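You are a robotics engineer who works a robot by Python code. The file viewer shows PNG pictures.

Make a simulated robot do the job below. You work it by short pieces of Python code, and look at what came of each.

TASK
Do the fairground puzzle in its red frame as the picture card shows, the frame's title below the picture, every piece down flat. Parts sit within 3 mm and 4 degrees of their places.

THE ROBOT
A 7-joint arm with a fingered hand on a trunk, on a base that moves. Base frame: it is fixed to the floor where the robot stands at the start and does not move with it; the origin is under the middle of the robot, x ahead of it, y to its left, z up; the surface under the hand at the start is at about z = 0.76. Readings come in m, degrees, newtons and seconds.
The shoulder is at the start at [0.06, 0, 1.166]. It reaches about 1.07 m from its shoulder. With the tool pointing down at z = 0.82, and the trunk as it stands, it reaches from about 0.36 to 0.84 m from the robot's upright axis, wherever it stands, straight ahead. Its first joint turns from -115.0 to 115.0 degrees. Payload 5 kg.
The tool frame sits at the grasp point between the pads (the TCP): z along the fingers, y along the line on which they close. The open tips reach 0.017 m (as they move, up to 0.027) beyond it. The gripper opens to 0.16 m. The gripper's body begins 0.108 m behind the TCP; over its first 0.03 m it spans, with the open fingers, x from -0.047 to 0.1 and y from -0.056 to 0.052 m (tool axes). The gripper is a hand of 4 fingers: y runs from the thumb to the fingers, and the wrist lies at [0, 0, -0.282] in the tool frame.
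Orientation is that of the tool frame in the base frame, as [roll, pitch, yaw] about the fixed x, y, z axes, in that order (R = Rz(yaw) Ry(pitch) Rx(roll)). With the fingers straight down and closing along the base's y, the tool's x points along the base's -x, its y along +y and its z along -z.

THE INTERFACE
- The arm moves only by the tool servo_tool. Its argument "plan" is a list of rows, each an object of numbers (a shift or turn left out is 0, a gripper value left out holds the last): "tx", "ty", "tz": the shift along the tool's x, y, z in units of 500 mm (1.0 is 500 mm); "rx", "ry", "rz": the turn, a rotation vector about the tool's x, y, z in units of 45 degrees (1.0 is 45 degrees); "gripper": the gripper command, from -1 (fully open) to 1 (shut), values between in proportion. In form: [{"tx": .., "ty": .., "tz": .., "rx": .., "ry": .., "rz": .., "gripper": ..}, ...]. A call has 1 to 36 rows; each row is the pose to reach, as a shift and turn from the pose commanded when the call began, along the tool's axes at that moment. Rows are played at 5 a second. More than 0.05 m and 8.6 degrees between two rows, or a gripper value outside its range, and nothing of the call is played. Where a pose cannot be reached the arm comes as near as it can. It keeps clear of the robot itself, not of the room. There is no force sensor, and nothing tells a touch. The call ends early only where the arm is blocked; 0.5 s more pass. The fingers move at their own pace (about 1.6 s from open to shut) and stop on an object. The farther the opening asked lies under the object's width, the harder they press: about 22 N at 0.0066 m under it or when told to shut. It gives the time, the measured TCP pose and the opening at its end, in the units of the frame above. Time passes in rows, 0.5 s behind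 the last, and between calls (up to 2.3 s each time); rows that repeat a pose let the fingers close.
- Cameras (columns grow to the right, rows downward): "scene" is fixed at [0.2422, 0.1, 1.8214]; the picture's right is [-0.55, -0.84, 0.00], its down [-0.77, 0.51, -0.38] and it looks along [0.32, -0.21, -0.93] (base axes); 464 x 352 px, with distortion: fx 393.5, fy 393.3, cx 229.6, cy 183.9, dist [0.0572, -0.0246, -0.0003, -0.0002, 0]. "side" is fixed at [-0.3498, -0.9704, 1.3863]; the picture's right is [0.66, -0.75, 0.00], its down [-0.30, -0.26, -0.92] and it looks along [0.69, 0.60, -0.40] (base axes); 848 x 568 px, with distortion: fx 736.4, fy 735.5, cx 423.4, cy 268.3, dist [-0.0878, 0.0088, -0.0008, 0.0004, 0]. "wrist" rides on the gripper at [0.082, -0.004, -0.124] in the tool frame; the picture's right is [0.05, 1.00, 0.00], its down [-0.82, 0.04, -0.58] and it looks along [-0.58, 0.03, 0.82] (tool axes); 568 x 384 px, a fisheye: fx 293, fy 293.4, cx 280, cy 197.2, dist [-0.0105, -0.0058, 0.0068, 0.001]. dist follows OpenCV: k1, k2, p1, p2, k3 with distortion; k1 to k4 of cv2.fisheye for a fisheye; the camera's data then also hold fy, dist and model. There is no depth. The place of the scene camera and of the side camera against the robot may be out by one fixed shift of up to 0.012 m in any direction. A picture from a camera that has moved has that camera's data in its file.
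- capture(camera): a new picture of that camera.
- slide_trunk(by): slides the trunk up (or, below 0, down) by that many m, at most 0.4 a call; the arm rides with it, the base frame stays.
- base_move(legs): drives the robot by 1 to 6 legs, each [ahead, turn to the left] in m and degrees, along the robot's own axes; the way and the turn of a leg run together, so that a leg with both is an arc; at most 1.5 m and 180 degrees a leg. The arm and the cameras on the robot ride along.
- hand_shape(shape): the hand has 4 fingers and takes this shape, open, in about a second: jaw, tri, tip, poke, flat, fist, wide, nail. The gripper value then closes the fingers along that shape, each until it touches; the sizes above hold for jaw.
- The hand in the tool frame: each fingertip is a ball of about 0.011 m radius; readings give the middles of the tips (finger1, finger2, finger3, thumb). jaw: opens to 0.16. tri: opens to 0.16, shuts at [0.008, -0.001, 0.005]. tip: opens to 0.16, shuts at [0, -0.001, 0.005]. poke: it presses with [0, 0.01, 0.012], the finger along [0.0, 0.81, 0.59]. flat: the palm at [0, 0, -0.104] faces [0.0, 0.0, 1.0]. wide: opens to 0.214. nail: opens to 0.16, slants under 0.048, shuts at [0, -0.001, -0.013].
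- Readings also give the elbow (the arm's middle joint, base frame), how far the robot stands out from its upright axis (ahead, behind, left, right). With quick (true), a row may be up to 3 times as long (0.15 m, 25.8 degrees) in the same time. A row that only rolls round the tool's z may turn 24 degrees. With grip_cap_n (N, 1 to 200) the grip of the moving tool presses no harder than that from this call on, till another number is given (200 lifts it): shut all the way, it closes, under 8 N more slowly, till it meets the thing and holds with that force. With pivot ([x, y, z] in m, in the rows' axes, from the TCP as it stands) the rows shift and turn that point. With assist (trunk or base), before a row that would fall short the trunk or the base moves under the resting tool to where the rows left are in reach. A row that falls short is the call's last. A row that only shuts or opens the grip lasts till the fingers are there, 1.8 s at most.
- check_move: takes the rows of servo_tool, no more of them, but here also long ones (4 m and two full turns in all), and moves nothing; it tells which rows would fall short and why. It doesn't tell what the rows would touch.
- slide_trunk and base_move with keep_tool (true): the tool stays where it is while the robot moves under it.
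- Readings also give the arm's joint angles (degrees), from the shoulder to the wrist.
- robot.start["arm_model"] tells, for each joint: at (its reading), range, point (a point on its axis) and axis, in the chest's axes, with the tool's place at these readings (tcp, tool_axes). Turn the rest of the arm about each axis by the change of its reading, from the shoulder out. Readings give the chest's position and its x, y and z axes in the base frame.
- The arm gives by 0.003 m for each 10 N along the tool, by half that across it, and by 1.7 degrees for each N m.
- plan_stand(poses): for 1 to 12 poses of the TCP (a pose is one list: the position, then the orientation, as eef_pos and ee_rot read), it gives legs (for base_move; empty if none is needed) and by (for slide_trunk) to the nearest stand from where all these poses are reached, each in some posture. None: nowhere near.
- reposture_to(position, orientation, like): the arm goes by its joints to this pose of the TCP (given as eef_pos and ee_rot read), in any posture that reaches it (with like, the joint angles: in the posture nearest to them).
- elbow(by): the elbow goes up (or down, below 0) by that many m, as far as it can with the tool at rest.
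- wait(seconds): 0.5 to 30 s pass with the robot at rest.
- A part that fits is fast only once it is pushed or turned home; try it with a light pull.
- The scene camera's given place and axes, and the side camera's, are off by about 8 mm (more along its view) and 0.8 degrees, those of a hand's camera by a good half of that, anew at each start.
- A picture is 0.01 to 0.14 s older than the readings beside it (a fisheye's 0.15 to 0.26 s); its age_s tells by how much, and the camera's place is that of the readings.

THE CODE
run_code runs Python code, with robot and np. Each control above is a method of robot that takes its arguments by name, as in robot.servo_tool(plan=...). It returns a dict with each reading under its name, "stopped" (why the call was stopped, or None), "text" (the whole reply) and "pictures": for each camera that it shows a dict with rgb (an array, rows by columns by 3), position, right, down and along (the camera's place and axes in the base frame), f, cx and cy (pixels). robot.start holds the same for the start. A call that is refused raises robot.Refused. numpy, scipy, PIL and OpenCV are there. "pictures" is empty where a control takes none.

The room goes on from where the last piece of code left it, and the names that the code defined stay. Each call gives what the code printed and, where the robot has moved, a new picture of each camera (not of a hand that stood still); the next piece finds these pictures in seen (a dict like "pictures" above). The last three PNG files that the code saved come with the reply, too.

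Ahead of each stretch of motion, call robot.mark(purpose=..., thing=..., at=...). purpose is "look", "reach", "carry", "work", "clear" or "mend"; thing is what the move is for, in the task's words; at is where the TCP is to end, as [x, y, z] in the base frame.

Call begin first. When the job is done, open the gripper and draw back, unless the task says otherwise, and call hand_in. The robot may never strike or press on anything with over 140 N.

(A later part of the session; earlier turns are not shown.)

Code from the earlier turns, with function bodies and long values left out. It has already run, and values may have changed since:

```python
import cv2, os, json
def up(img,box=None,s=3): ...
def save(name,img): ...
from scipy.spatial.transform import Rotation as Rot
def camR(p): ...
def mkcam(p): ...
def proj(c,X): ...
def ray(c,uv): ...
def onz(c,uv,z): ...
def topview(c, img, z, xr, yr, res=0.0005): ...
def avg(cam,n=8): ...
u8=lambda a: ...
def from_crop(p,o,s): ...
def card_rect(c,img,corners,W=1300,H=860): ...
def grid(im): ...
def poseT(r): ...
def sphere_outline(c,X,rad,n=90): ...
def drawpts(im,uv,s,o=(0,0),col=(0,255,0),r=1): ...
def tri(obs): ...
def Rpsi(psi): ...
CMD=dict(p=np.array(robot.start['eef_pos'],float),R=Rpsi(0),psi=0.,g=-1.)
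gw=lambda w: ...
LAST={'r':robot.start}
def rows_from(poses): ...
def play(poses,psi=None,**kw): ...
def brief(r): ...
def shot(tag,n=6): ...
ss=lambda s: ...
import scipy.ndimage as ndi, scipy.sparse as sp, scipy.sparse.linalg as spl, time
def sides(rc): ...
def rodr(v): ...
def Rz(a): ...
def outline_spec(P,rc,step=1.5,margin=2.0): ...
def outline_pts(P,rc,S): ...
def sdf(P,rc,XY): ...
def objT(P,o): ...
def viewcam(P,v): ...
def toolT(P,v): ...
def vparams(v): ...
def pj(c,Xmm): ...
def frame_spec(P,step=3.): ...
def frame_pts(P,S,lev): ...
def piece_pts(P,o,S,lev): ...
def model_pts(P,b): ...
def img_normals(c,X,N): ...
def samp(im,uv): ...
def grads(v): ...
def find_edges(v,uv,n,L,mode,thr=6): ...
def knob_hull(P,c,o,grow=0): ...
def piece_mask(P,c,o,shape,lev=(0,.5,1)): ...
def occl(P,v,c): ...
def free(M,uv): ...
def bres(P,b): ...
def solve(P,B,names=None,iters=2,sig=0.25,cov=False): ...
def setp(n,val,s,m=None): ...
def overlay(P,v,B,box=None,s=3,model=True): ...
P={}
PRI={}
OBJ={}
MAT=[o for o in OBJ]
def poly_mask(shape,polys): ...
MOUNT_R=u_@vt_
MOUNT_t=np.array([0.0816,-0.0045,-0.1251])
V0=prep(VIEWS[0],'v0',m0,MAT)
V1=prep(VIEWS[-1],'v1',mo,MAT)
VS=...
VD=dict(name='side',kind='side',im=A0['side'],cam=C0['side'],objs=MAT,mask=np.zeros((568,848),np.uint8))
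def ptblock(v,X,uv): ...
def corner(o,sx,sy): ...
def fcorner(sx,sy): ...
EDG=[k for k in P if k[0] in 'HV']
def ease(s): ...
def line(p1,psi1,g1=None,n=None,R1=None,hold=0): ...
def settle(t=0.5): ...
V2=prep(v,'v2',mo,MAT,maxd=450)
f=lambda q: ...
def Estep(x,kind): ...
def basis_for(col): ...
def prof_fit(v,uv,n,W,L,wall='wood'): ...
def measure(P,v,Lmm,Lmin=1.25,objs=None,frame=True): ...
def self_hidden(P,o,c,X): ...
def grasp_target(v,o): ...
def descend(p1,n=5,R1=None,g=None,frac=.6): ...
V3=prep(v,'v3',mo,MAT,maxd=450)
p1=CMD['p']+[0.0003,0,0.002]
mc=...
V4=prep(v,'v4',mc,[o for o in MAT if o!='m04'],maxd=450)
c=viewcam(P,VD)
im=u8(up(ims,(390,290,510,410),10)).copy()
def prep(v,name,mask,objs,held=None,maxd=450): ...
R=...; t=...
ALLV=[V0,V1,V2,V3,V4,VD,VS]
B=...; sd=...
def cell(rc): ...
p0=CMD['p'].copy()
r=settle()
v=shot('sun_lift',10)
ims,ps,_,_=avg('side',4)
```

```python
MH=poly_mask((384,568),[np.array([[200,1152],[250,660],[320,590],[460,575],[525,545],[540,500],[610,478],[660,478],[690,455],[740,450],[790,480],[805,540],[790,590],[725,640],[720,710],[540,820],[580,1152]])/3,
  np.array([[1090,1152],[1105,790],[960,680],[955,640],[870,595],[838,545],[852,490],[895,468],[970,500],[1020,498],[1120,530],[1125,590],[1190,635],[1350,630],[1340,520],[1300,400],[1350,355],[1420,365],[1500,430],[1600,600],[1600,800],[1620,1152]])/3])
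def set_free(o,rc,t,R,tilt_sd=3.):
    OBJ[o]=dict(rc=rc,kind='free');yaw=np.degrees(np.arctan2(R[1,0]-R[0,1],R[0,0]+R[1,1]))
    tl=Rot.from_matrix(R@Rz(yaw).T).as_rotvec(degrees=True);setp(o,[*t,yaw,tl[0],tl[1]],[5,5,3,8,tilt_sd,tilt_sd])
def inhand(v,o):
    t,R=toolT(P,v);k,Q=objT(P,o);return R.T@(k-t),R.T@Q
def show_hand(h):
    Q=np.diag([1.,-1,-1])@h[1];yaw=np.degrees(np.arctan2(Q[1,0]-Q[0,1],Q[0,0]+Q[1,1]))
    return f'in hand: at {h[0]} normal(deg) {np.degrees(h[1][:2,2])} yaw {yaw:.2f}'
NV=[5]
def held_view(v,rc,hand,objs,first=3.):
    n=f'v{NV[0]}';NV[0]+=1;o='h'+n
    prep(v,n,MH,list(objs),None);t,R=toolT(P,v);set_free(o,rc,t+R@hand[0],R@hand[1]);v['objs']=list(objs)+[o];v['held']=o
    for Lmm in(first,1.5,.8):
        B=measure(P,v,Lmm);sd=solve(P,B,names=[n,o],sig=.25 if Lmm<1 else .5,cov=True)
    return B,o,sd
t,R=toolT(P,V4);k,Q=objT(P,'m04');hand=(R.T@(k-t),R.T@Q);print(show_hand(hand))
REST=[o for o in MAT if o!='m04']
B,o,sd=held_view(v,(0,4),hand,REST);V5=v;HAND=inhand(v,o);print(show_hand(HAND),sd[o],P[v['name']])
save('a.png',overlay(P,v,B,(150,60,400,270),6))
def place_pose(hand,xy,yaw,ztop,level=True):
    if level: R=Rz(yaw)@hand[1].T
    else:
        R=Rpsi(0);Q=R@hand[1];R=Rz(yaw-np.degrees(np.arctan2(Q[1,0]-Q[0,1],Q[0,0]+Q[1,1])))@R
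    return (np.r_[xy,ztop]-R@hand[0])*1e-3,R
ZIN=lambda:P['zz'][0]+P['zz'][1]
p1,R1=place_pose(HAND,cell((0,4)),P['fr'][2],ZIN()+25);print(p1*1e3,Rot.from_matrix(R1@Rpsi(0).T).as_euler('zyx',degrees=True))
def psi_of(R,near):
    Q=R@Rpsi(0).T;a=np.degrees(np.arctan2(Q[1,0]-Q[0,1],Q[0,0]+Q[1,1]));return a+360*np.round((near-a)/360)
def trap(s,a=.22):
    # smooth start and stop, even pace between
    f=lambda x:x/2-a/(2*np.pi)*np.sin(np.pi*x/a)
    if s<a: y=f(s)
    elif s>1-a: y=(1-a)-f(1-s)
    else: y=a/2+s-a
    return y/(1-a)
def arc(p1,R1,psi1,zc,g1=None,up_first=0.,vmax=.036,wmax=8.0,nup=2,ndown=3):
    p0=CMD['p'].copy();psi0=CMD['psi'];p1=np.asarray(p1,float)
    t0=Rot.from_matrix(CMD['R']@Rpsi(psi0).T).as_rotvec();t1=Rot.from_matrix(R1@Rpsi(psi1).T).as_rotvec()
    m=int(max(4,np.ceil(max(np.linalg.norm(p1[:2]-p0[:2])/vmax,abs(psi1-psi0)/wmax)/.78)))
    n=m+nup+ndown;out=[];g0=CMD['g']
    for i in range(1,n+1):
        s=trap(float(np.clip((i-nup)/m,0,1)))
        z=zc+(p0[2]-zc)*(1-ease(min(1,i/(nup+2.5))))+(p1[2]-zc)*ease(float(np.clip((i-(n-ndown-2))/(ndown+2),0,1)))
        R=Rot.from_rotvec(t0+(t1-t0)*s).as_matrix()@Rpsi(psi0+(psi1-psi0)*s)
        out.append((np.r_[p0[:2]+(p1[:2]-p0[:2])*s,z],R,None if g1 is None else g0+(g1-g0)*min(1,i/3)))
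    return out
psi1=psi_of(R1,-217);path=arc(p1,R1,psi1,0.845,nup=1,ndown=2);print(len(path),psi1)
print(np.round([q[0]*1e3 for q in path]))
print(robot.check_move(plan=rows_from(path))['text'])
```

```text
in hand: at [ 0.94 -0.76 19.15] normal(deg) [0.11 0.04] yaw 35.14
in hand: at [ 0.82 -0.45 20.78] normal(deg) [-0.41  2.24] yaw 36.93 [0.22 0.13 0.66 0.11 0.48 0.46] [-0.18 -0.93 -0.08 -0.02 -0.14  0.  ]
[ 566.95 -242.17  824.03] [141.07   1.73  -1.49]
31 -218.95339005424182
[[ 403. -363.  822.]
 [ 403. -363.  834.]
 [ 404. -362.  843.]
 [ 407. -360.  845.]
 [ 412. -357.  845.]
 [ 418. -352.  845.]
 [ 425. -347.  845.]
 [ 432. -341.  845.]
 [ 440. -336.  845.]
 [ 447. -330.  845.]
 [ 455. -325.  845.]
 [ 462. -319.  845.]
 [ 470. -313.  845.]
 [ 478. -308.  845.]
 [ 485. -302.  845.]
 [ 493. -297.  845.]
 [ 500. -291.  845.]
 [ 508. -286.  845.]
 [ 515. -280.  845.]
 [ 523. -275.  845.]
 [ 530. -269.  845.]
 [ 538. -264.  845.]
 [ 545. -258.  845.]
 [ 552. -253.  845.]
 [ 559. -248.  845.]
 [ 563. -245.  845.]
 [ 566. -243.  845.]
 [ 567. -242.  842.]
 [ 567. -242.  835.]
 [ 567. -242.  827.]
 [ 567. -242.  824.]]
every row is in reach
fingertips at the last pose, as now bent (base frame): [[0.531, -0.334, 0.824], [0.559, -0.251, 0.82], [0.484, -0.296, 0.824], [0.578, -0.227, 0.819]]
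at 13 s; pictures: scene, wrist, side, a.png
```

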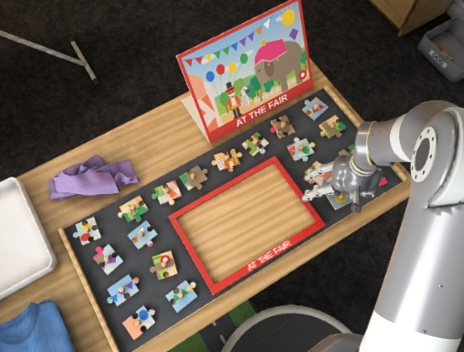

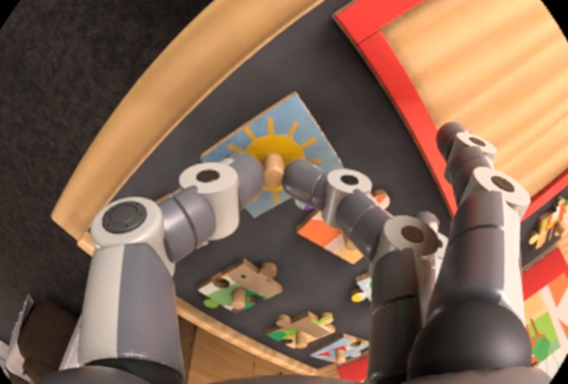

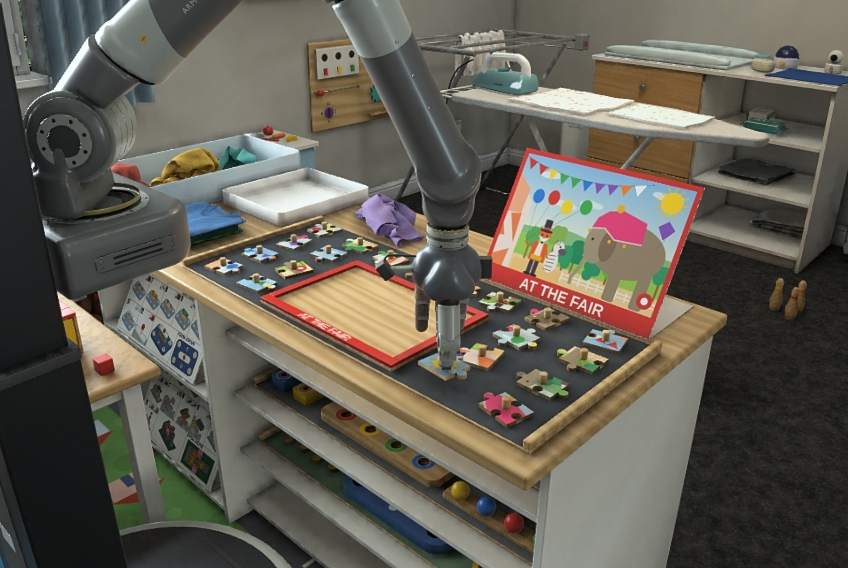

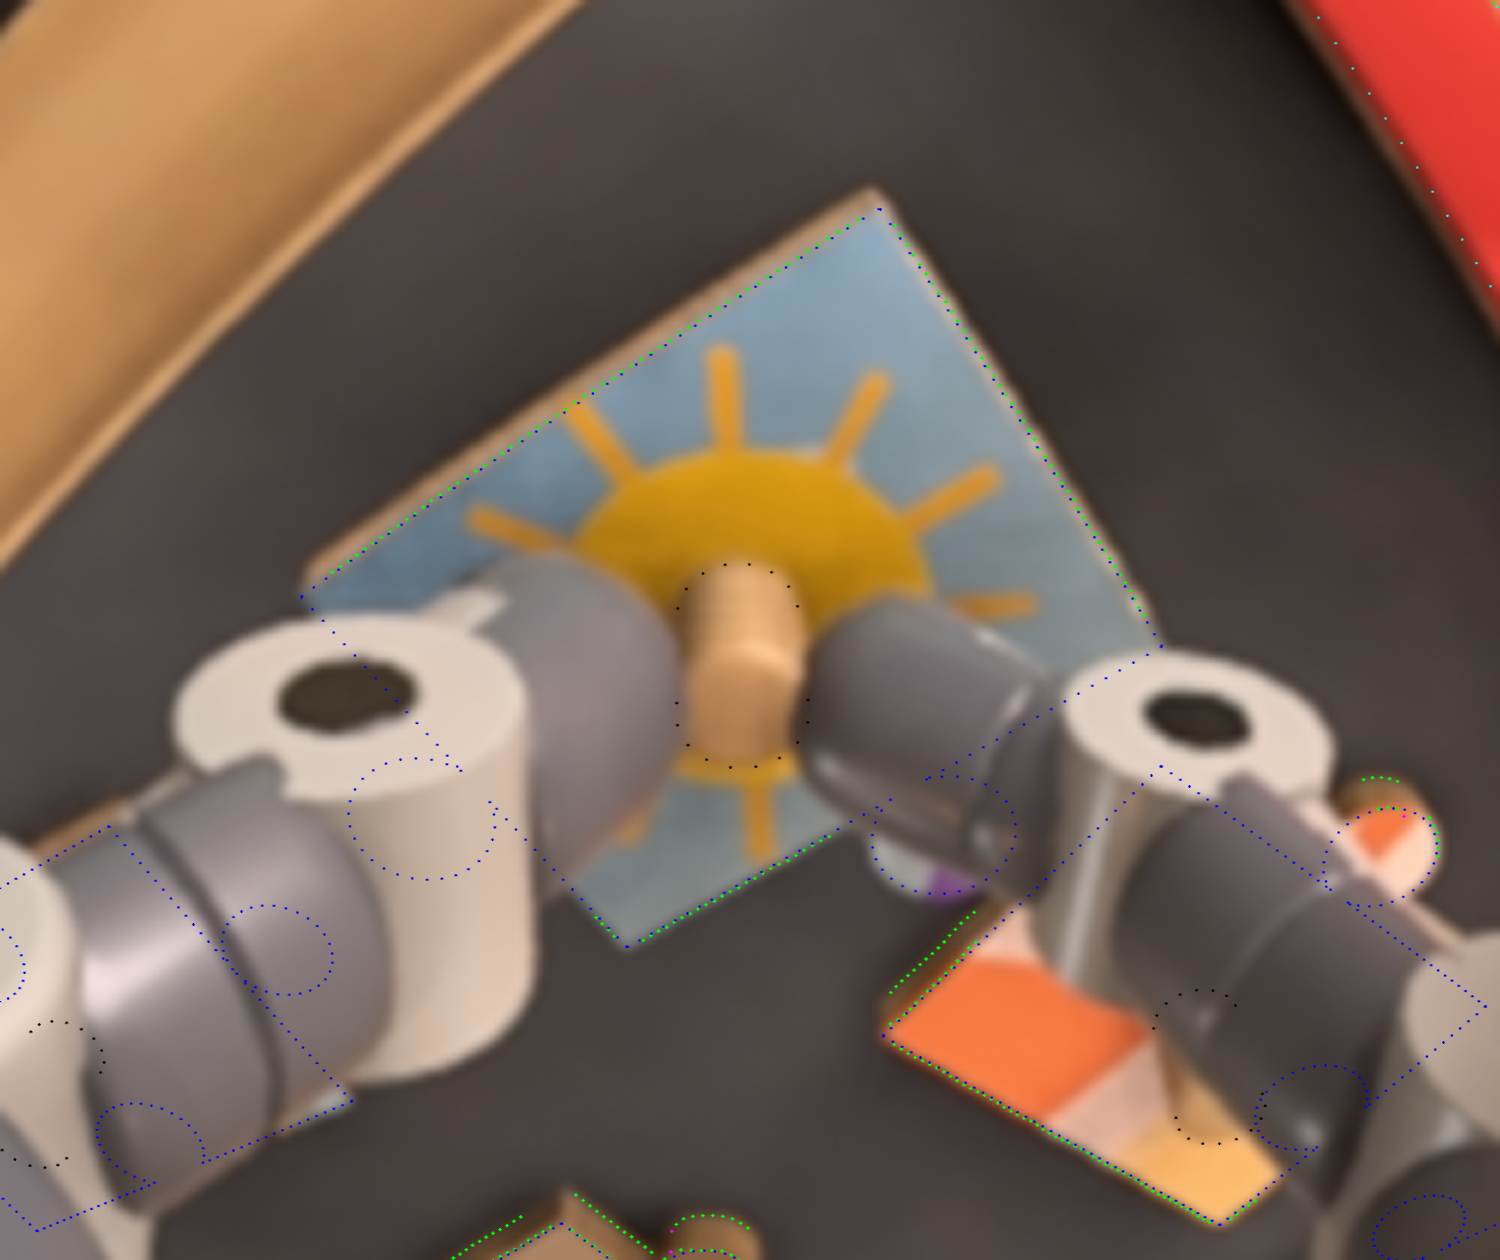

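```python
p1,R1=place_pose(HAND,cell((0,4)),P['fr'][2],ZIN()+20,level=False)
psi1=psi_of(R1,-217);path=arc(p1,R1,psi1,0.842,nup=1,ndown=2)
r=play(path,psi=psi1);brief(r)
r=settle();brief(r);print(r['fingertips'])
v=shot('sun_over',10)
B,o,sd=held_view(v,(0,4),HAND,REST);V6=v;print(show_hand(inhand(v,o)),sd[o],P[v['name']],sd[v['name']])
print(P[o],cell((0,4)),P['fr'])
save('a.png',overlay(P,v,B,None,3))
```

```text
t 19.6 err mm [-0.5  1.7 -0.4] rot err [ 0.17 -0.27  0.25] w 0.0131 j [-7.8, 55.9, -43.1, 100.6, 38.2, 52.7, 53.0] chest [0.0005, -0.0142, 1.169] base [0.0016, 0.001, -0.1]
t 20.1 err mm [-0.4  1.5  0.1] rot err [ 0.17 -0.27  0.25] w 0.0131 j [-7.9, 55.9, -43.1, 100.7, 38.2, 52.7, 53.0] chest [0.0005, -0.0143, 1.169] base [0.0016, 0.001, -0.1]
[[0.0301, 0.0962, 0.0038], [0.0004, 0.0133, 0.0036], [-0.03, 0.0948, 0.0043], [0.0003, -0.018, 0.0038]]
in hand: at [ 1.18 -0.81 19.53] normal(deg) [-1.08  0.27] yaw 37.21 [0.24 0.11 0.69 0.1  0.46 0.57] [ 0.61  0.54 -0.29  0.    0.03  0.05] [0.02 0.02 0.02 0.01 0.01 0.01]
[ 568.02 -240.71  799.28   -1.44   -0.29   -1.25] [ 567.25 -242.87] [ 494.15 -112.57   -2.02]
at 20 s; pictures: scene, wrist, side, a.png
```

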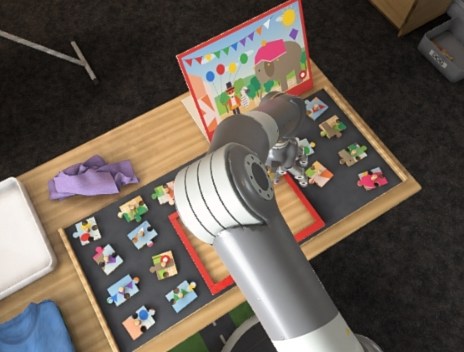

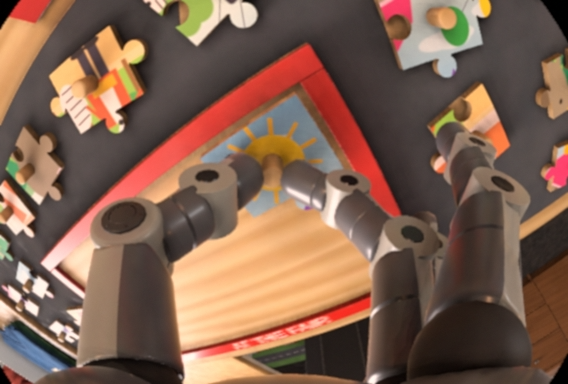

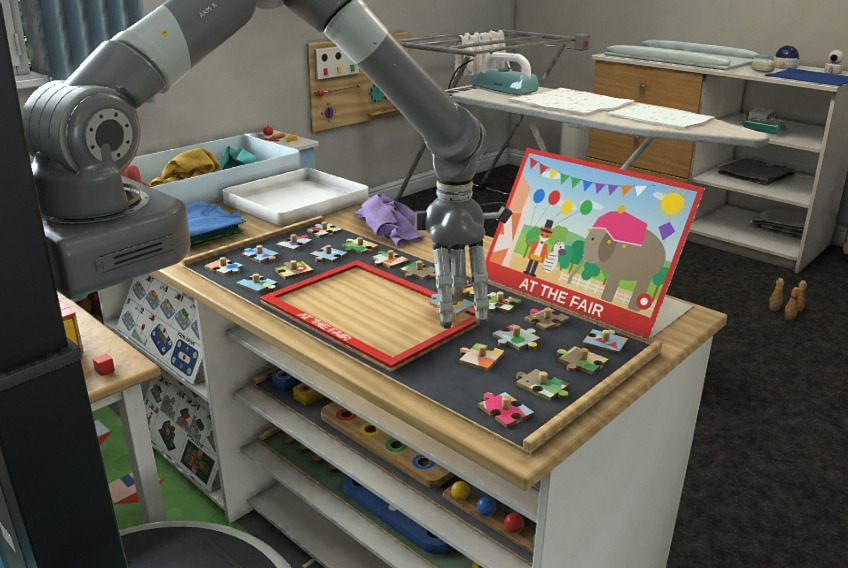

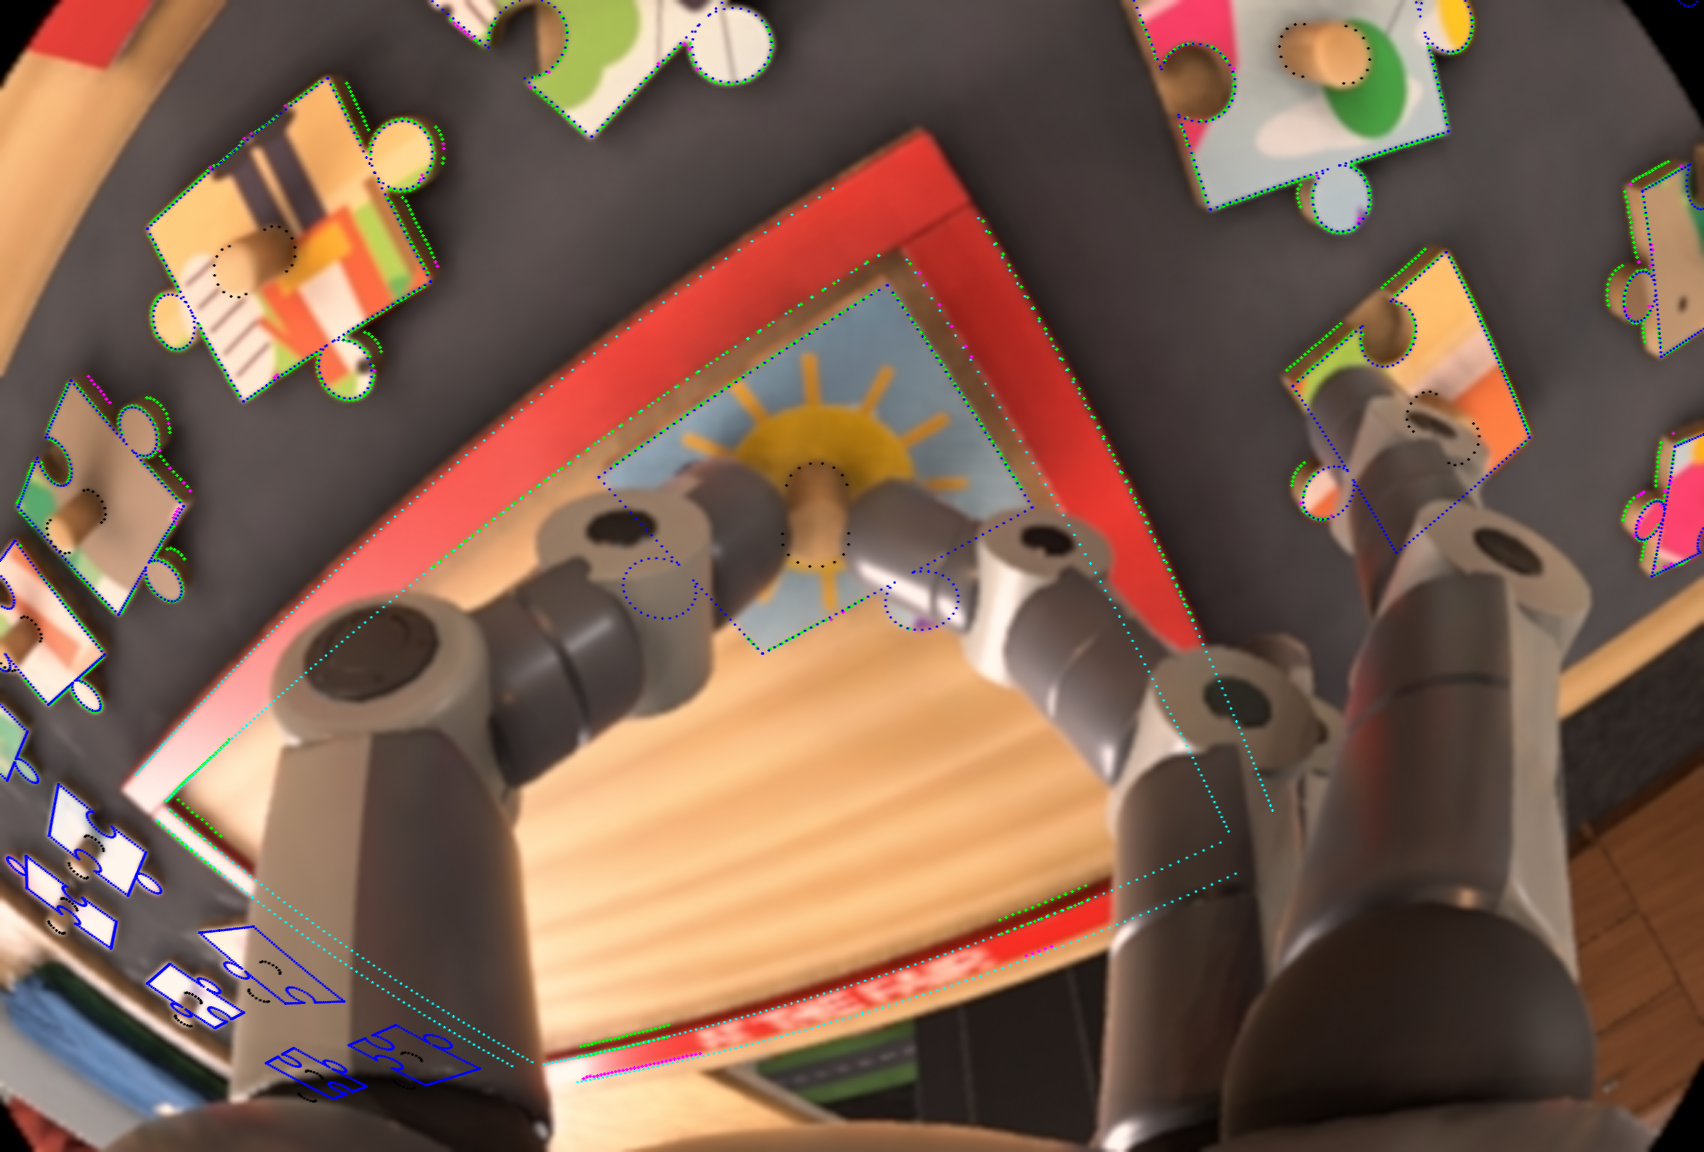

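```python
lib3=r'''
def backp(P,v,o,uv):
    c=viewcam(P,v);t,R=objT(P,o);d=ray(c,uv)@R;cl=(c['t']*1e3-t)@R;return (cl+d*(-cl[2]/d[:,2:3]))[:,:2]
def tex_block(P,va,oa,vb,ob,half=3.,step=3.,iters=3):
    rc=OBJ[oa]['rc'];g=np.stack(np.meshgrid(np.arange(-42,42.1,step),np.arange(-48,48.1,step)),-1).reshape(-1,2)
    g=g[sdf(P,rc,g)<-2.2];w=np.stack(np.meshgrid(*[np.arange(-half,half+.01,.5)]*2,indexing='ij'),-1).reshape(-1,2)
    Q=g[:,None]+w[None];ok=sdf(P,rc,Q)<-1.6
    def uvof(v,o,Q):
        t,R=objT(P,o);return pj(viewcam(P,v),Q@R[:,:2].T+t)
    def img(v,uv):
        if 'im2' not in v: v['im2']=cv2.resize(v['im'].astype(np.float32),None,fx=2,fy=2,interpolation=cv2.INTER_LANCZOS4)
        return np.log(np.maximum(samp(v['im2'],uv*2+.5),0)+25)
    for v,o in((va,oa),(vb,ob)):
        M,M2=occl(P,v,viewcam(P,v));M=cv2.dilate(M if o==v.get('held') else M2,np.ones((5,5),np.uint8))
        ok&=free(M,uvof(v,o,Q).reshape(-1,2)).reshape(ok.shape)
    keep=ok.mean(1)>.55;g=g[keep];Q=Q[keep];ok=ok[keep]
    if len(g)<3: return []
    W=ok*np.exp(-.5*(w*w).sum(1)/(.7*half)**2)[None]
    A=img(va,uvof(va,oa,Q));e=.25
    G=np.stack([(img(va,uvof(va,oa,Q+d))-img(va,uvof(va,oa,Q-d)))/(2*e) for d in(np.array([e,0]),np.array([0,e]))],-1)
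    n,m=W.shape;nu=np.zeros((n,m,3,6));nu[...,0,0]=nu[...,1,1]=nu[...,2,2]=1;nu[...,3]=w[None,:,None,0];nu[...,4]=w[None,:,None,1]
    nu[...,5]=A-(A*W[...,None]).sum(1,keepdims=True)/W.sum(1)[:,None,None]
    J=np.concatenate([G,nu],-1).reshape(n,m*3,8);Ww=np.repeat(W,3,1);Hh=np.einsum('nmi,nm,nmj->nij',J,Ww,J)+np.diag([1e-4,1e-4,0,0,0,1e-2,1e-2,2e-2])
    Hi=np.linalg.inv(Hh);d=np.zeros((n,2))
    for it in range(iters):
        r=(img(vb,uvof(vb,ob,Q+d[:,None]))-A).reshape(n,-1);x=np.einsum('nij,nj->ni',Hi,np.einsum('nmi,nm->ni',J,Ww*r))
        res=r-np.einsum('nmi,ni->nm',J,x);s2=(Ww*res*res).sum(1)/Ww.sum(1)
        Cv=Hi[:,:2,:2]*(s2[:,None,None]+.004**2)*40
        Kg=np.linalg.inv(np.eye(2)+Cv/.6**2);d=d-np.clip(np.einsum('nij,nj->ni',Kg,x[:,:2]),-.8,.8)
    ev,U=np.linalg.eigh(Cv);wt=1/np.sqrt(ev+.12**2);wt[ev>.35**2]=0;keep=wt.max(1)>0
    if keep.sum()<3: return []
    ua=uvof(va,oa,g[keep]);ub=uvof(vb,ob,g[keep]+d[keep]);U=U[keep];wt=wt[keep]
    fn=lambda P:np.einsum('nij,ni->nj',U,backp(P,vb,ob,ub)-backp(P,va,oa,ua)).ravel()
    b=dict(fn=fn,w=wt.ravel(),w0=wt.ravel(),par=list(dict.fromkeys(vparams(va)+vparams(vb)+[oa,ob,'zz'])),tv=vb,tuv=ub,tva=va)
    r=fn(P);b['w']=b['w0']/np.sqrt(1+(r/max(.25,2*np.median(np.abs(r[b['w0']>0]))))**2)
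    return [b]
def free_prior(o,tilt=3.):
    PRI[o]=(np.r_[P[o][:4],0,0],np.array([5,5,3,8,tilt,tilt]))
'''
open('lib3.py','w').write(lib3);exec(lib3)
ALLV=[V0,V1,V2,V3,V4,V5,V6,VD,VS]
t0=time.time()
for it in range(3):
    B=sum([measure(P,v,.8) for v in ALLV],[]);T=[]
    for va in(V2,V3):
        for vb in(V5,V6): T+=tex_block(P,va,'m04',vb,vb['held'])
    sd=solve(P,B+T,iters=2,cov=True)
print(time.time()-t0)
for b in T: r=b['fn'](P)[b['w0']>0];print(len(r),np.median(np.abs(r))*1.48)
for n in('he','v0','v1','v2','v3','v4','v5','v6','dim','zz','fr','fd','bias','m04'): print(n,P[n],sd[n])
for v in(V5,V6): print(show_hand(inhand(v,v['held'])),sd[v['held']])
for v in ALLV:
    r=np.concatenate([bres(P,b) for b in B if b['v'] is v]);print(v['name'],len(r),np.median(np.abs(r))*1.48)
print(P[V6['held']],cell((0,4)))
print(np.array([P[e] for e in EDG]).std(0))
```

```text
9.591157913208008
141 0.15253102271034005
134 0.15145097985857417
141 0.06195618060346255
129 0.05979783248843139
he [-4.23  2.45  3.08 -0.25 -0.56  0.05] [0.44 0.47 1.21 0.04 0.13 0.18]
v0 [ 0.35  0.57 -0.13 -0.06  0.09  0.01] [0.29 0.27 0.42 0.04 0.05 0.04]
v1 [-0.53 -0.11  0.26 -0.06  0.11 -0.01] [0.25 0.28 0.23 0.04 0.04 0.04]
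v2 [ 0.28 -0.2  -0.25 -0.02  0.01 -0.03] [0.23 0.22 0.21 0.04 0.04 0.04]
v3 [-0.09  0.39  0.76  0.04 -0.04 -0.  ] [0.23 0.22 0.23 0.04 0.04 0.04]
v4 [-0.04  0.15 -0.24 -0.05 -0.06 -0.  ] [0.23 0.22 0.24 0.05 0.04 0.04]
v5 [-0.14 -0.78  0.08 -0.02 -0.12 -0.01] [0.23 0.22 0.22 0.04 0.04 0.04]
v6 [ 0.11  0.03 -0.41 -0.03  0.01  0.05] [0.46 0.47 0.21 0.04 0.04 0.04]
dim [63.77 51.73  0.75  6.75  7.64  6.72] [0.13 0.11 0.05 0.06 0.04 0.04]
zz [772.64   6.09   6.05] [1.25 0.19 0.18]
fr [ 493.93 -113.02   -2.03] [0.76 0.46 0.21]
fd [319.89 208.25  15.73  15.5   19.35] [0.62 0.4  0.07 0.09 0.18]
bias [0.29 0.23 0.11] [0.01 0.01 0.01]
m04 [ 401.37 -362.42    0.    170.04    0.      0.  ] [0.35 0.36 0.   0.21 0.   0.  ]
in hand: at [ 0.62 -0.76 20.48] normal(deg) [-0.3   1.74] yaw 36.98 [0.35 0.36 1.25 0.22 0.14 0.15]
in hand: at [ 0.71 -0.96 20.18] normal(deg) [-0.21  0.45] yaw 37.21 [0.41 0.47 1.25 0.22 0.16 0.17]
v0 1289 0.17492966187078993
v1 1194 0.16704203921247013
v2 942 0.17265306178887657
v3 968 0.21714097458461556
v4 677 0.210436633187297
v5 897 0.17135238178658718
v6 1600 0.14787837002060344
side 1335 0.15211231276809453
scene 1136 0.1586716841059934
[ 567.25 -240.81  798.52   -1.45    0.37   -0.7 ] [ 566.95 -243.23]
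[2.11 0.09 0.06]
at 20 s; pictures: none, as the robot has not moved
```

```python
def cell(rc):
    W,H=P['fd'][:2];pw=P['dim'][0]-P['dim'][2];ph=P['dim'][1]-P['dim'][2];px=pw+(W-5*pw)/6;py=ph+(H-4*ph)/5
    return (Rz(P['fr'][2])@np.array([(1.5-rc[0])*py,(2-rc[1])*px,0]))[:2]+P['fr'][:2]
def corr_pose(v,xy,yaw,ztop,level=0.):
    o=v['held'];k,Q=objT(P,o);t,R=toolT(P,v);q=P[o]
    dR=Rz(yaw-q[3])@rodr(-level*np.radians([q[4],q[5],0]))
    t1=np.r_[xy,ztop]+dR@(t-k);return v['cmd']['p']+(t1-t)*1e-3,dR@v['cmd']['R']
def report(v,xy,yaw):
    o=v['held'];t,R=toolT(P,v);q=P[o]
    print(v['name'],'piece off: xy',q[:2]-xy,'z %.2f yaw %.2f'%(q[2]-ZIN(),q[3]-yaw),'tilt',q[4:],'| true-cmd',t-v['cmd']['p']*1e3,Rot.from_matrix(R@v['cmd']['R'].T).as_rotvec(degrees=True),'|',show_hand(inhand(v,o)))
def held_view(v,rc,hand,objs,refs,first=2.5):
    n=f'v{NV[0]}';NV[0]+=1;o='h'+n
    prep(v,n,MH,list(objs),None);t,R=toolT(P,v);set_free(o,rc,t+R@hand[0],R@hand[1]);v['objs']=list(objs)+[o];v['held']=o
    for Lmm in(first,1.5,.8,.8):
        B=measure(P,v,Lmm)
        if Lmm<2:
            for va,oa in refs: B+=tex_block(P,va,oa,v,o)
        sd=solve(P,B,names=[n,o],sig=.25 if Lmm<1 else .5,cov=True)
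    return B,o,sd
xy,yaw=cell((0,4)),P['fr'][2];report(V6,xy,yaw)
p1,R1=corr_pose(V6,xy,yaw,ZIN()+9)
r=play(descend(p1,4,R1),psi=psi_of(R1,CMD['psi']));r=settle();brief(r)
v=shot('sun_rim',10);REFS=[(V2,'m04'),(V3,'m04')]
B,o,sd=held_view(v,(0,4),inhand(V6,V6['held']),REST,REFS);V7=v;report(v,xy,yaw)
save('a.png',overlay(P,v,B,(150,30,400,240),6))
```

```text
v6 piece off: xy [0.13 2.52] z 19.79 yaw 0.59 tilt [ 0.37 -0.7 ] | true-cmd [-0.32  1.53 -0.33] [ 0.15 -0.25  0.3 ] | in hand: at [ 0.71 -0.96 20.18] normal(deg) [-0.21  0.45] yaw 37.21
t 21.5 err mm [0.2 0.8 0.8] rot err [-0.06 -0.08 -0.26] w 0.0131 j [-7.4, 57.3, -42.8, 100.0, 39.0, 52.3, 53.8] chest [0.0005, -0.0143, 1.169] base [0.0016, 0.001, -0.1]
v7 piece off: xy [-0.21 -1.39] z 9.26 yaw -0.39 tilt [ 0.17 -0.4 ] | true-cmd [-0.47  0.3  -0.22] [-0.13  0.05 -0.13] | in hand: at [ 0.78 -0.96 20.02] normal(deg) [-0.15  0.52] yaw 37.24
at 22 s; pictures: scene, wrist, side, a.png
```

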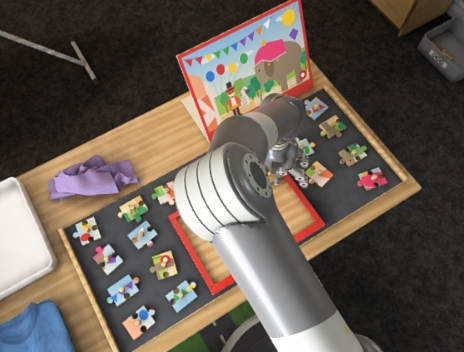

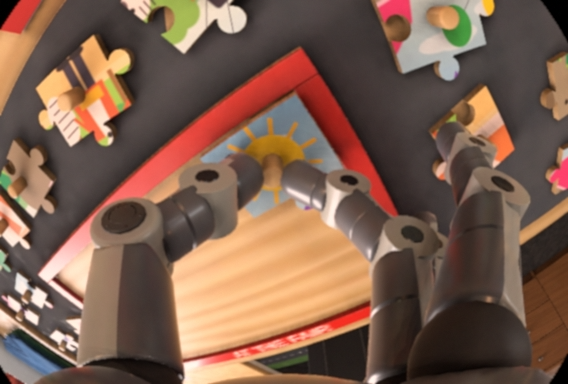

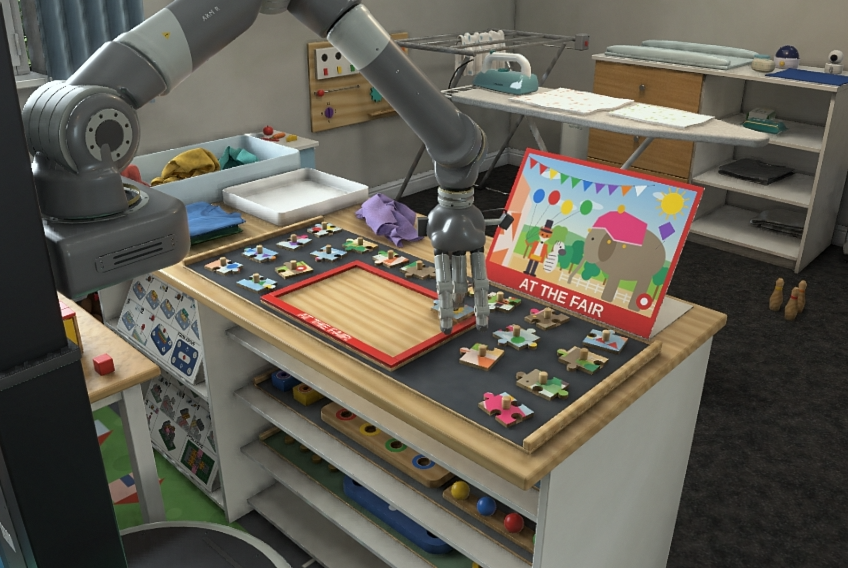

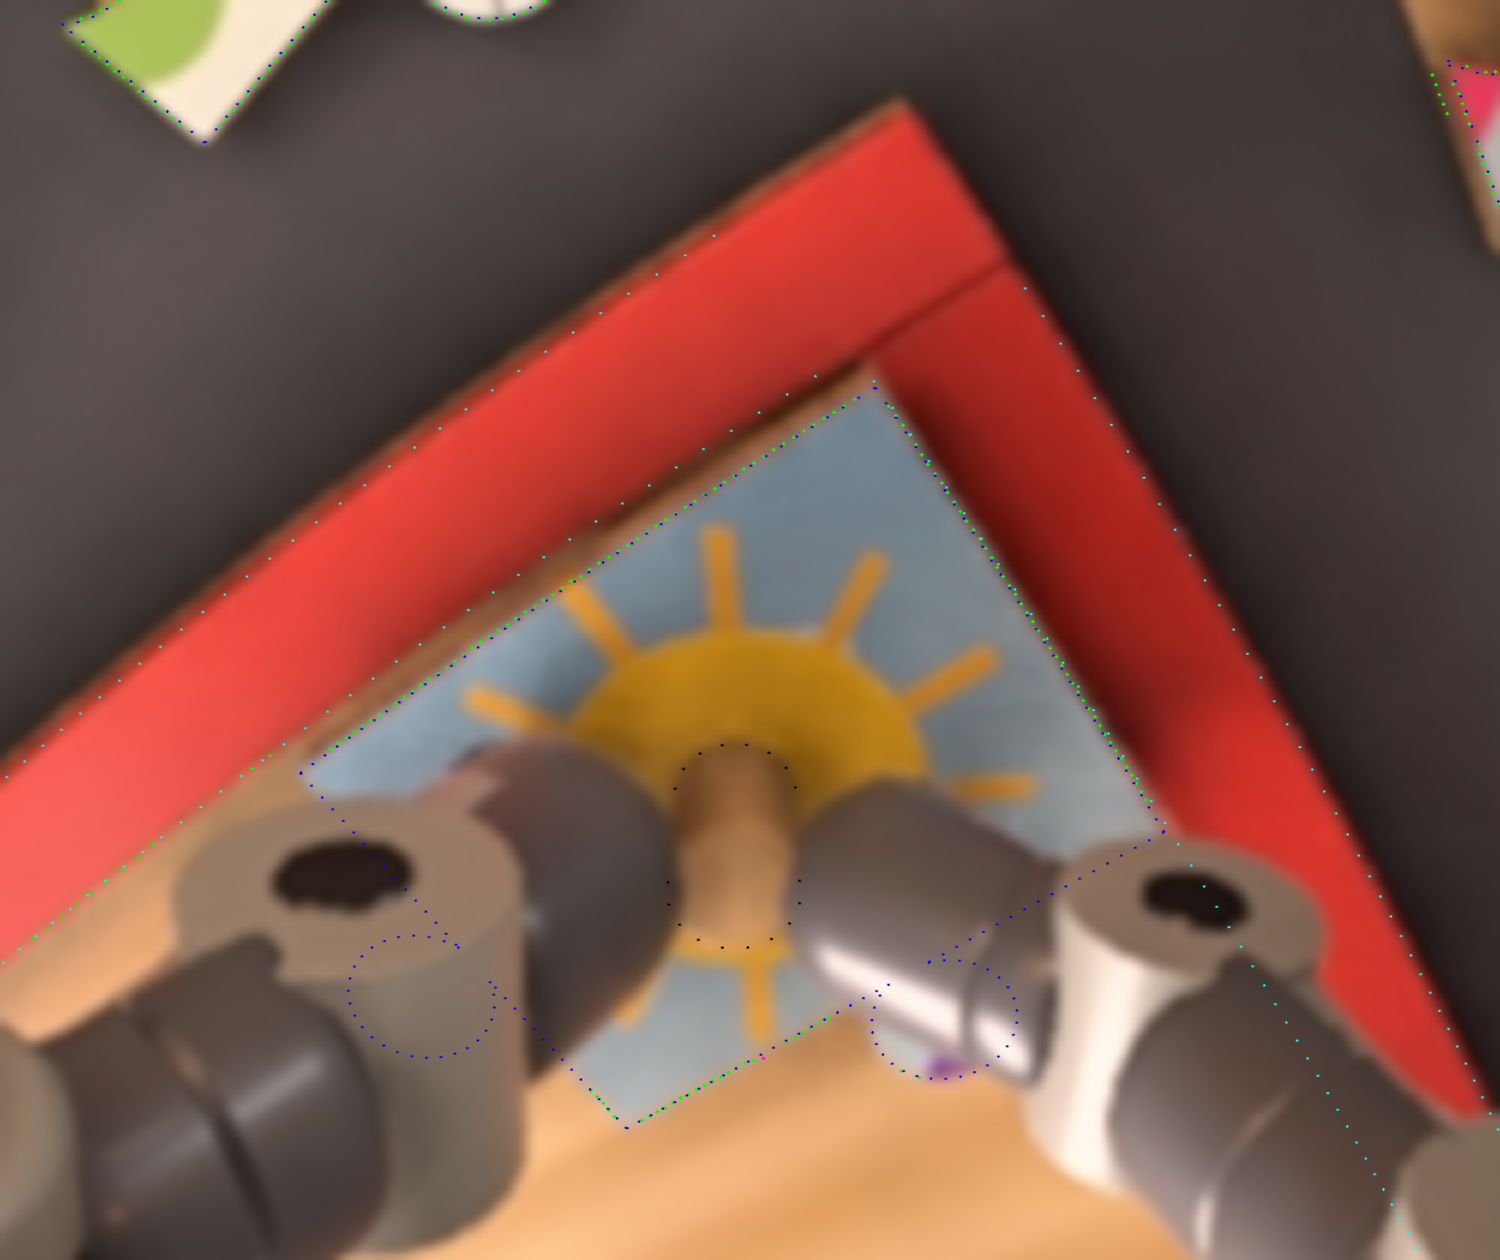

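```python
p1,R1=corr_pose(V7,xy+[-0.2,0],yaw-0.1,ZIN()+1.5)
r=play(descend(p1,4,R1,frac=.3),psi=psi_of(R1,CMD['psi']));r=settle();brief(r)
v=shot('sun_in',10)
B,o,sd=held_view(v,(0,4),inhand(V7,V7['held']),REST,REFS);V8=v;report(v,xy,yaw)
save('a.png',overlay(P,v,B,(150,30,400,240),6))
```

```text
t 23.3 err mm [1.4 1.3 0.3] rot err [-0.01  0.14  0.15] w 0.0131 j [-7.1, 58.1, -42.1, 99.7, 39.7, 51.5, 53.4] chest [0.0005, -0.0143, 1.169] base [0.0016, 0.001, -0.1]
v8 piece off: xy [0.56 0.48] z 1.38 yaw -0.07 tilt [ 0.25 -0.59] | true-cmd [ 0.19  0.9  -0.78] [-0.06  0.03  0.09] | in hand: at [ 0.95 -0.89 19.58] normal(deg) [-0.28  0.63] yaw 37.06
at 23 s; pictures: scene, wrist, side, a.png
```

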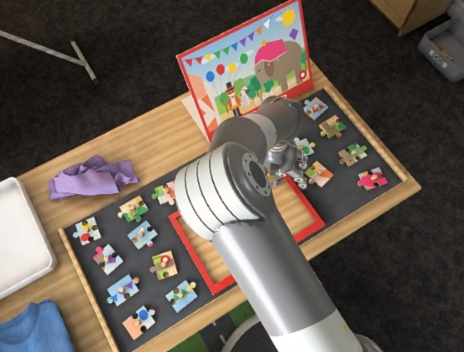

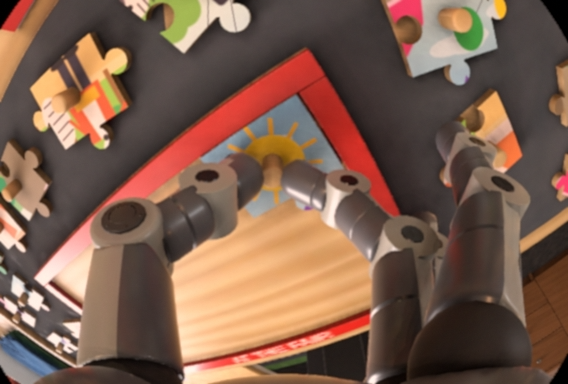

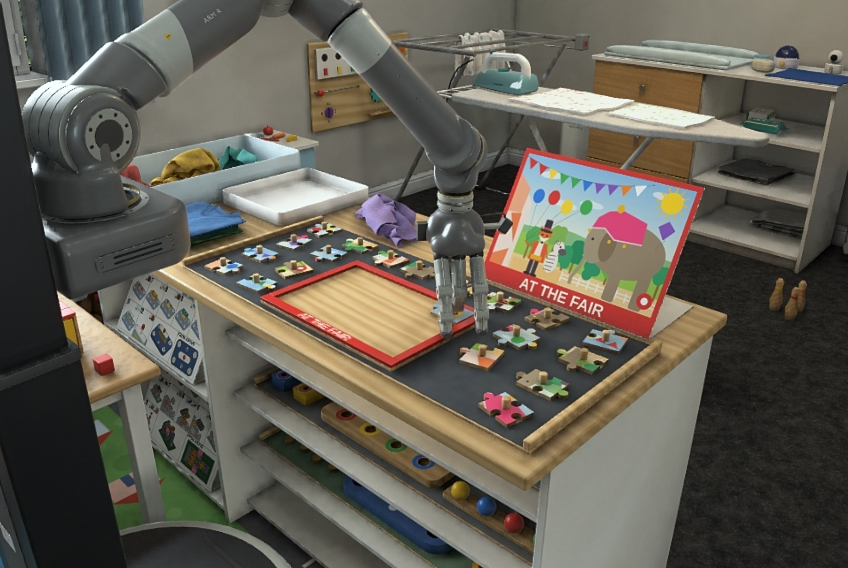

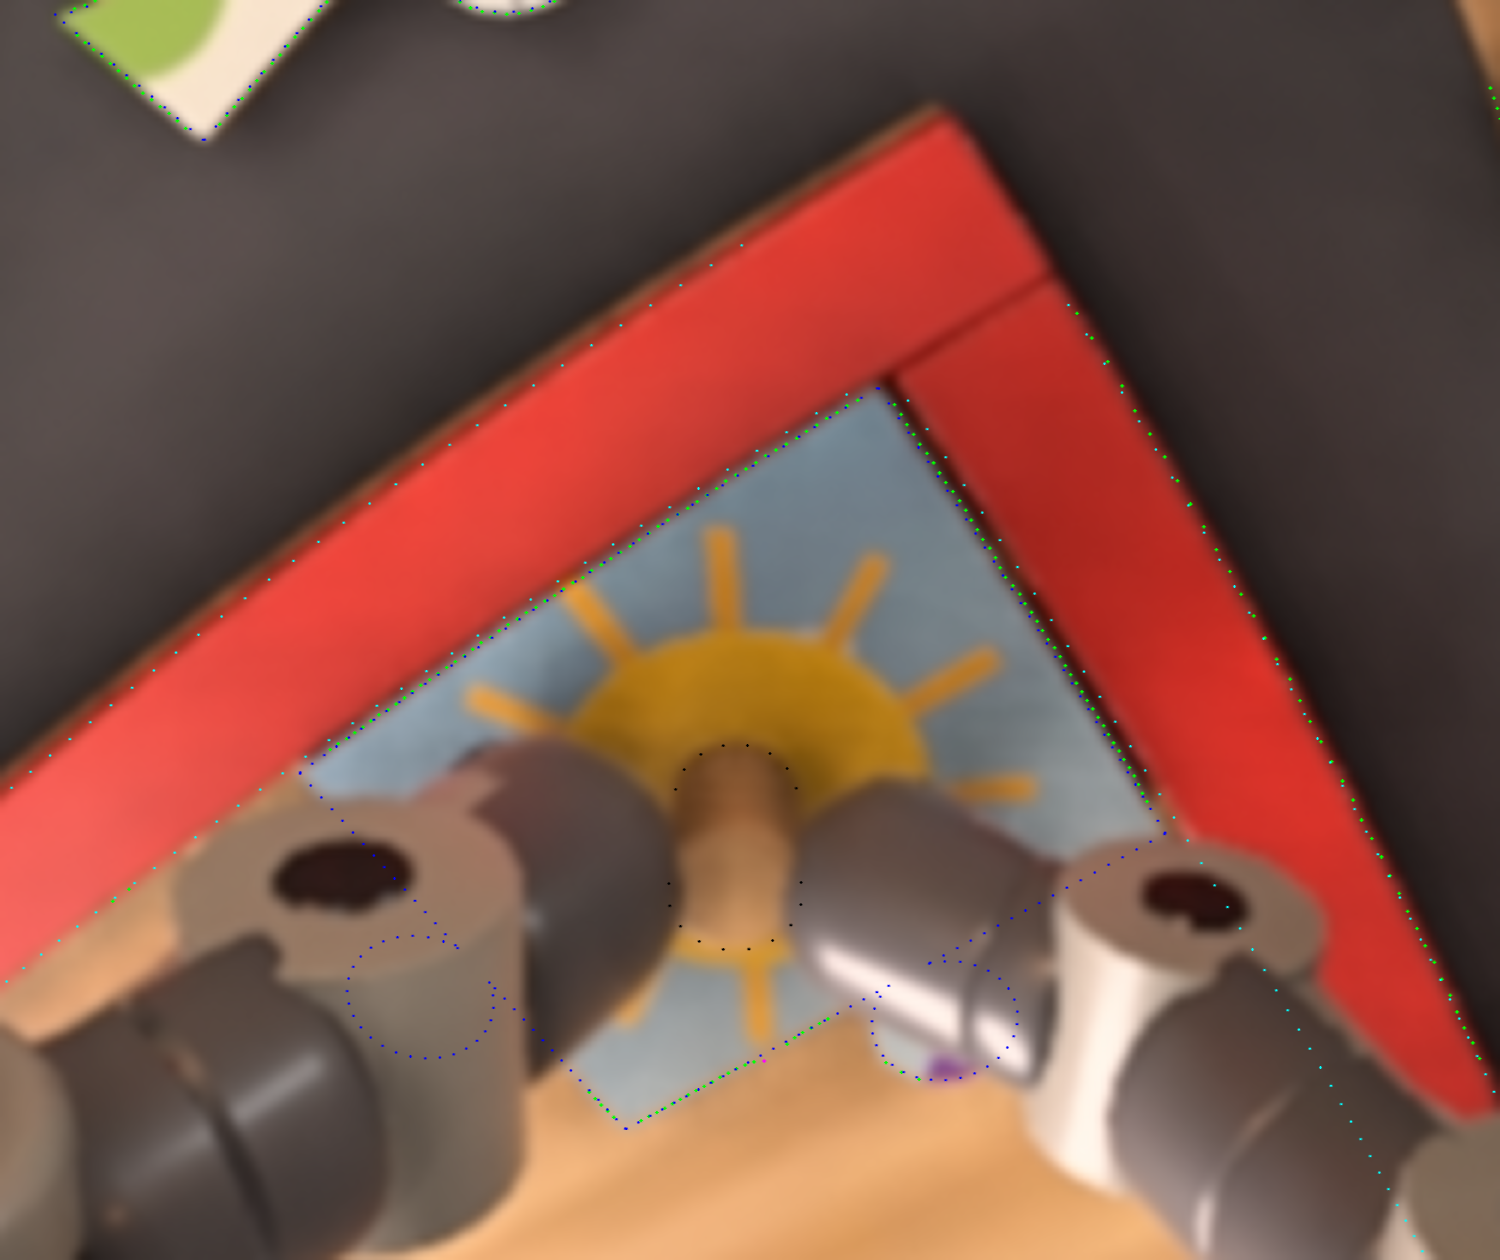

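```python
p1,R1=corr_pose(V8,xy+[0.35,0.2],yaw,ZIN()+0.1)
r=play(descend(p1,2,R1,frac=.5),psi=psi_of(R1,CMD['psi']));brief(r)
robot.mark(purpose='clear',thing='sun corner piece',at=list(p1+[0,0,.04]))
R=CMD['R']
r=play([(p1,R,gw(.016)),(p1+[0,0,.0005],R,gw(.022)),(p1+[0,0,.002],R,gw(.027))]+[(p1+[0,0,z],R,gw(.027)) for z in(.008,.02,.032,.039,.04)]);brief(r);print(r['fingertips'])
r=settle();brief(r);print(r['fingertips'])
MO=poly_mask((384,568),[np.array([[170,1152],[210,660],[280,595],[420,575],[470,540],[475,505],[560,478],[620,470],[660,442],[720,458],[760,520],[745,590],[680,640],[675,710],[500,810],[560,1152]])/3,
  np.array([[1100,1152],[1140,810],[1010,670],[1000,640],[905,590],[885,540],[905,485],[955,466],[1040,502],[1080,498],[1180,530],[1190,590],[1250,640],[1390,680],[1450,600],[1450,450],[1520,410],[1630,500],[1680,650],[1640,800],[1650,1152]])/3])
v=shot('sun_after',10)
def add_placed(rc,q):
    o=f'p{rc[0]}{rc[1]}';OBJ[o]=dict(rc=rc,kind='in');setp(o,[q[0],q[1],0,q[3],0,0],[2,2,1e-4,2,1e-4,1e-4]);return o
PLACED=[add_placed((0,4),np.r_[xy,0,yaw])]
n=f'v{NV[0]}';NV[0]+=1;V9=prep(v,n,MO,REST+PLACED)
for Lmm in(2,1,.8):
    B=measure(P,v,Lmm)
    if Lmm<2: B+=tex_block(P,V2,'m04',v,'p04')
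    sd=solve(P,B,names=[n,'p04'],cov=True)
print(P['p04'][:2]-xy,P['p04'][3]-yaw,sd['p04'],P[n])
save('a.png',overlay(P,v,B,(150,30,400,240),6))
# the card, the rails and the cloth
def T2(a,b): return tri([(viewcam(P,VS),a),(viewcam(P,VD),b)])*1e3
print('card',[T2(from_crop(a,(165,0),9),from_crop(b,(470,135),6)) for a,b in(([100,503],[343,75]),([410,1290],[60,848]),([1333,778],[1078,1215]),([1197,5],[1364,343]))])
print('rail ends',[T2(from_crop(a,(40,0),4),from_crop(b,(180,130),3)) for a,b in(([1145,348],[1437,634]),([1463,718],[1038,930]),([82,915],[425,259]))])
print('cloth',[onz(viewcam(P,VS),from_crop(a,(40,0),4),.775)[0]*1e3 for a in([45,798],[318,770],[398,727])])
```

```text
t 23.7 err mm [1.5 1.7 1.4] rot err [-0.01  0.14  0.08] w 0.0131 j [-7.1, 58.1, -42.1, 99.7, 39.8, 51.5, 53.4] chest [0.0005, -0.0143, 1.169] base [0.0016, 0.001, -0.1]
t 26.4 err mm [ 1.6  2.6 -0.8] rot err [-0.01  0.14  0.08] w 0.0256 j [-8.9, 54.2, -44.6, 100.8, 35.7, 54.7, 54.3] chest [0.0006, -0.0143, 1.169] base [0.0016, 0.001, -0.1]
[[0.0301, 0.1194, -0.01], [-0.0003, 0.0225, 0.0067], [-0.0301, 0.1251, -0.0149], [0.0001, -0.025, 0.0043]]
t 26.9 err mm [ 1.5  2.7 -0.7] rot err [-0.01  0.14  0.08] w 0.0256 j [-8.9, 54.2, -44.6, 100.8, 35.6, 54.7, 54.3] chest [0.0005, -0.0142, 1.169] base [0.0016, 0.001, -0.1]
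[[0.0297, 0.1171, -0.0076], [-0.0003, 0.0225, 0.0067], [-0.0301, 0.1251, -0.0149], [0.0001, -0.025, 0.0043]]
[-0.39  0.27] 0.26273553796680926 [0.02 0.02 0.   0.03 0.   0.  ] [-1.75 -0.88 -0.12 -0.06 -0.08 -0.07]
card [array([ 892.75, -166.25, 1005.93]), array([ 752.53, -163.23,  763.65]), array([ 742.37, -540.34,  765.01]), array([ 873.41, -535.79,  996.96])]
rail ends [array([ 713.54, -567.19,  777.88]), array([ 344.37, -551.6 ,  778.79]), array([748.67, 314.17, 778.99])]
cloth [array([842.59, 301.25, 775.  ]), array([756.75, 135.32, 775.  ]), array([754.56,  73.18, 775.  ])]
at 27 s; pictures: scene, wrist, side, a.png
```

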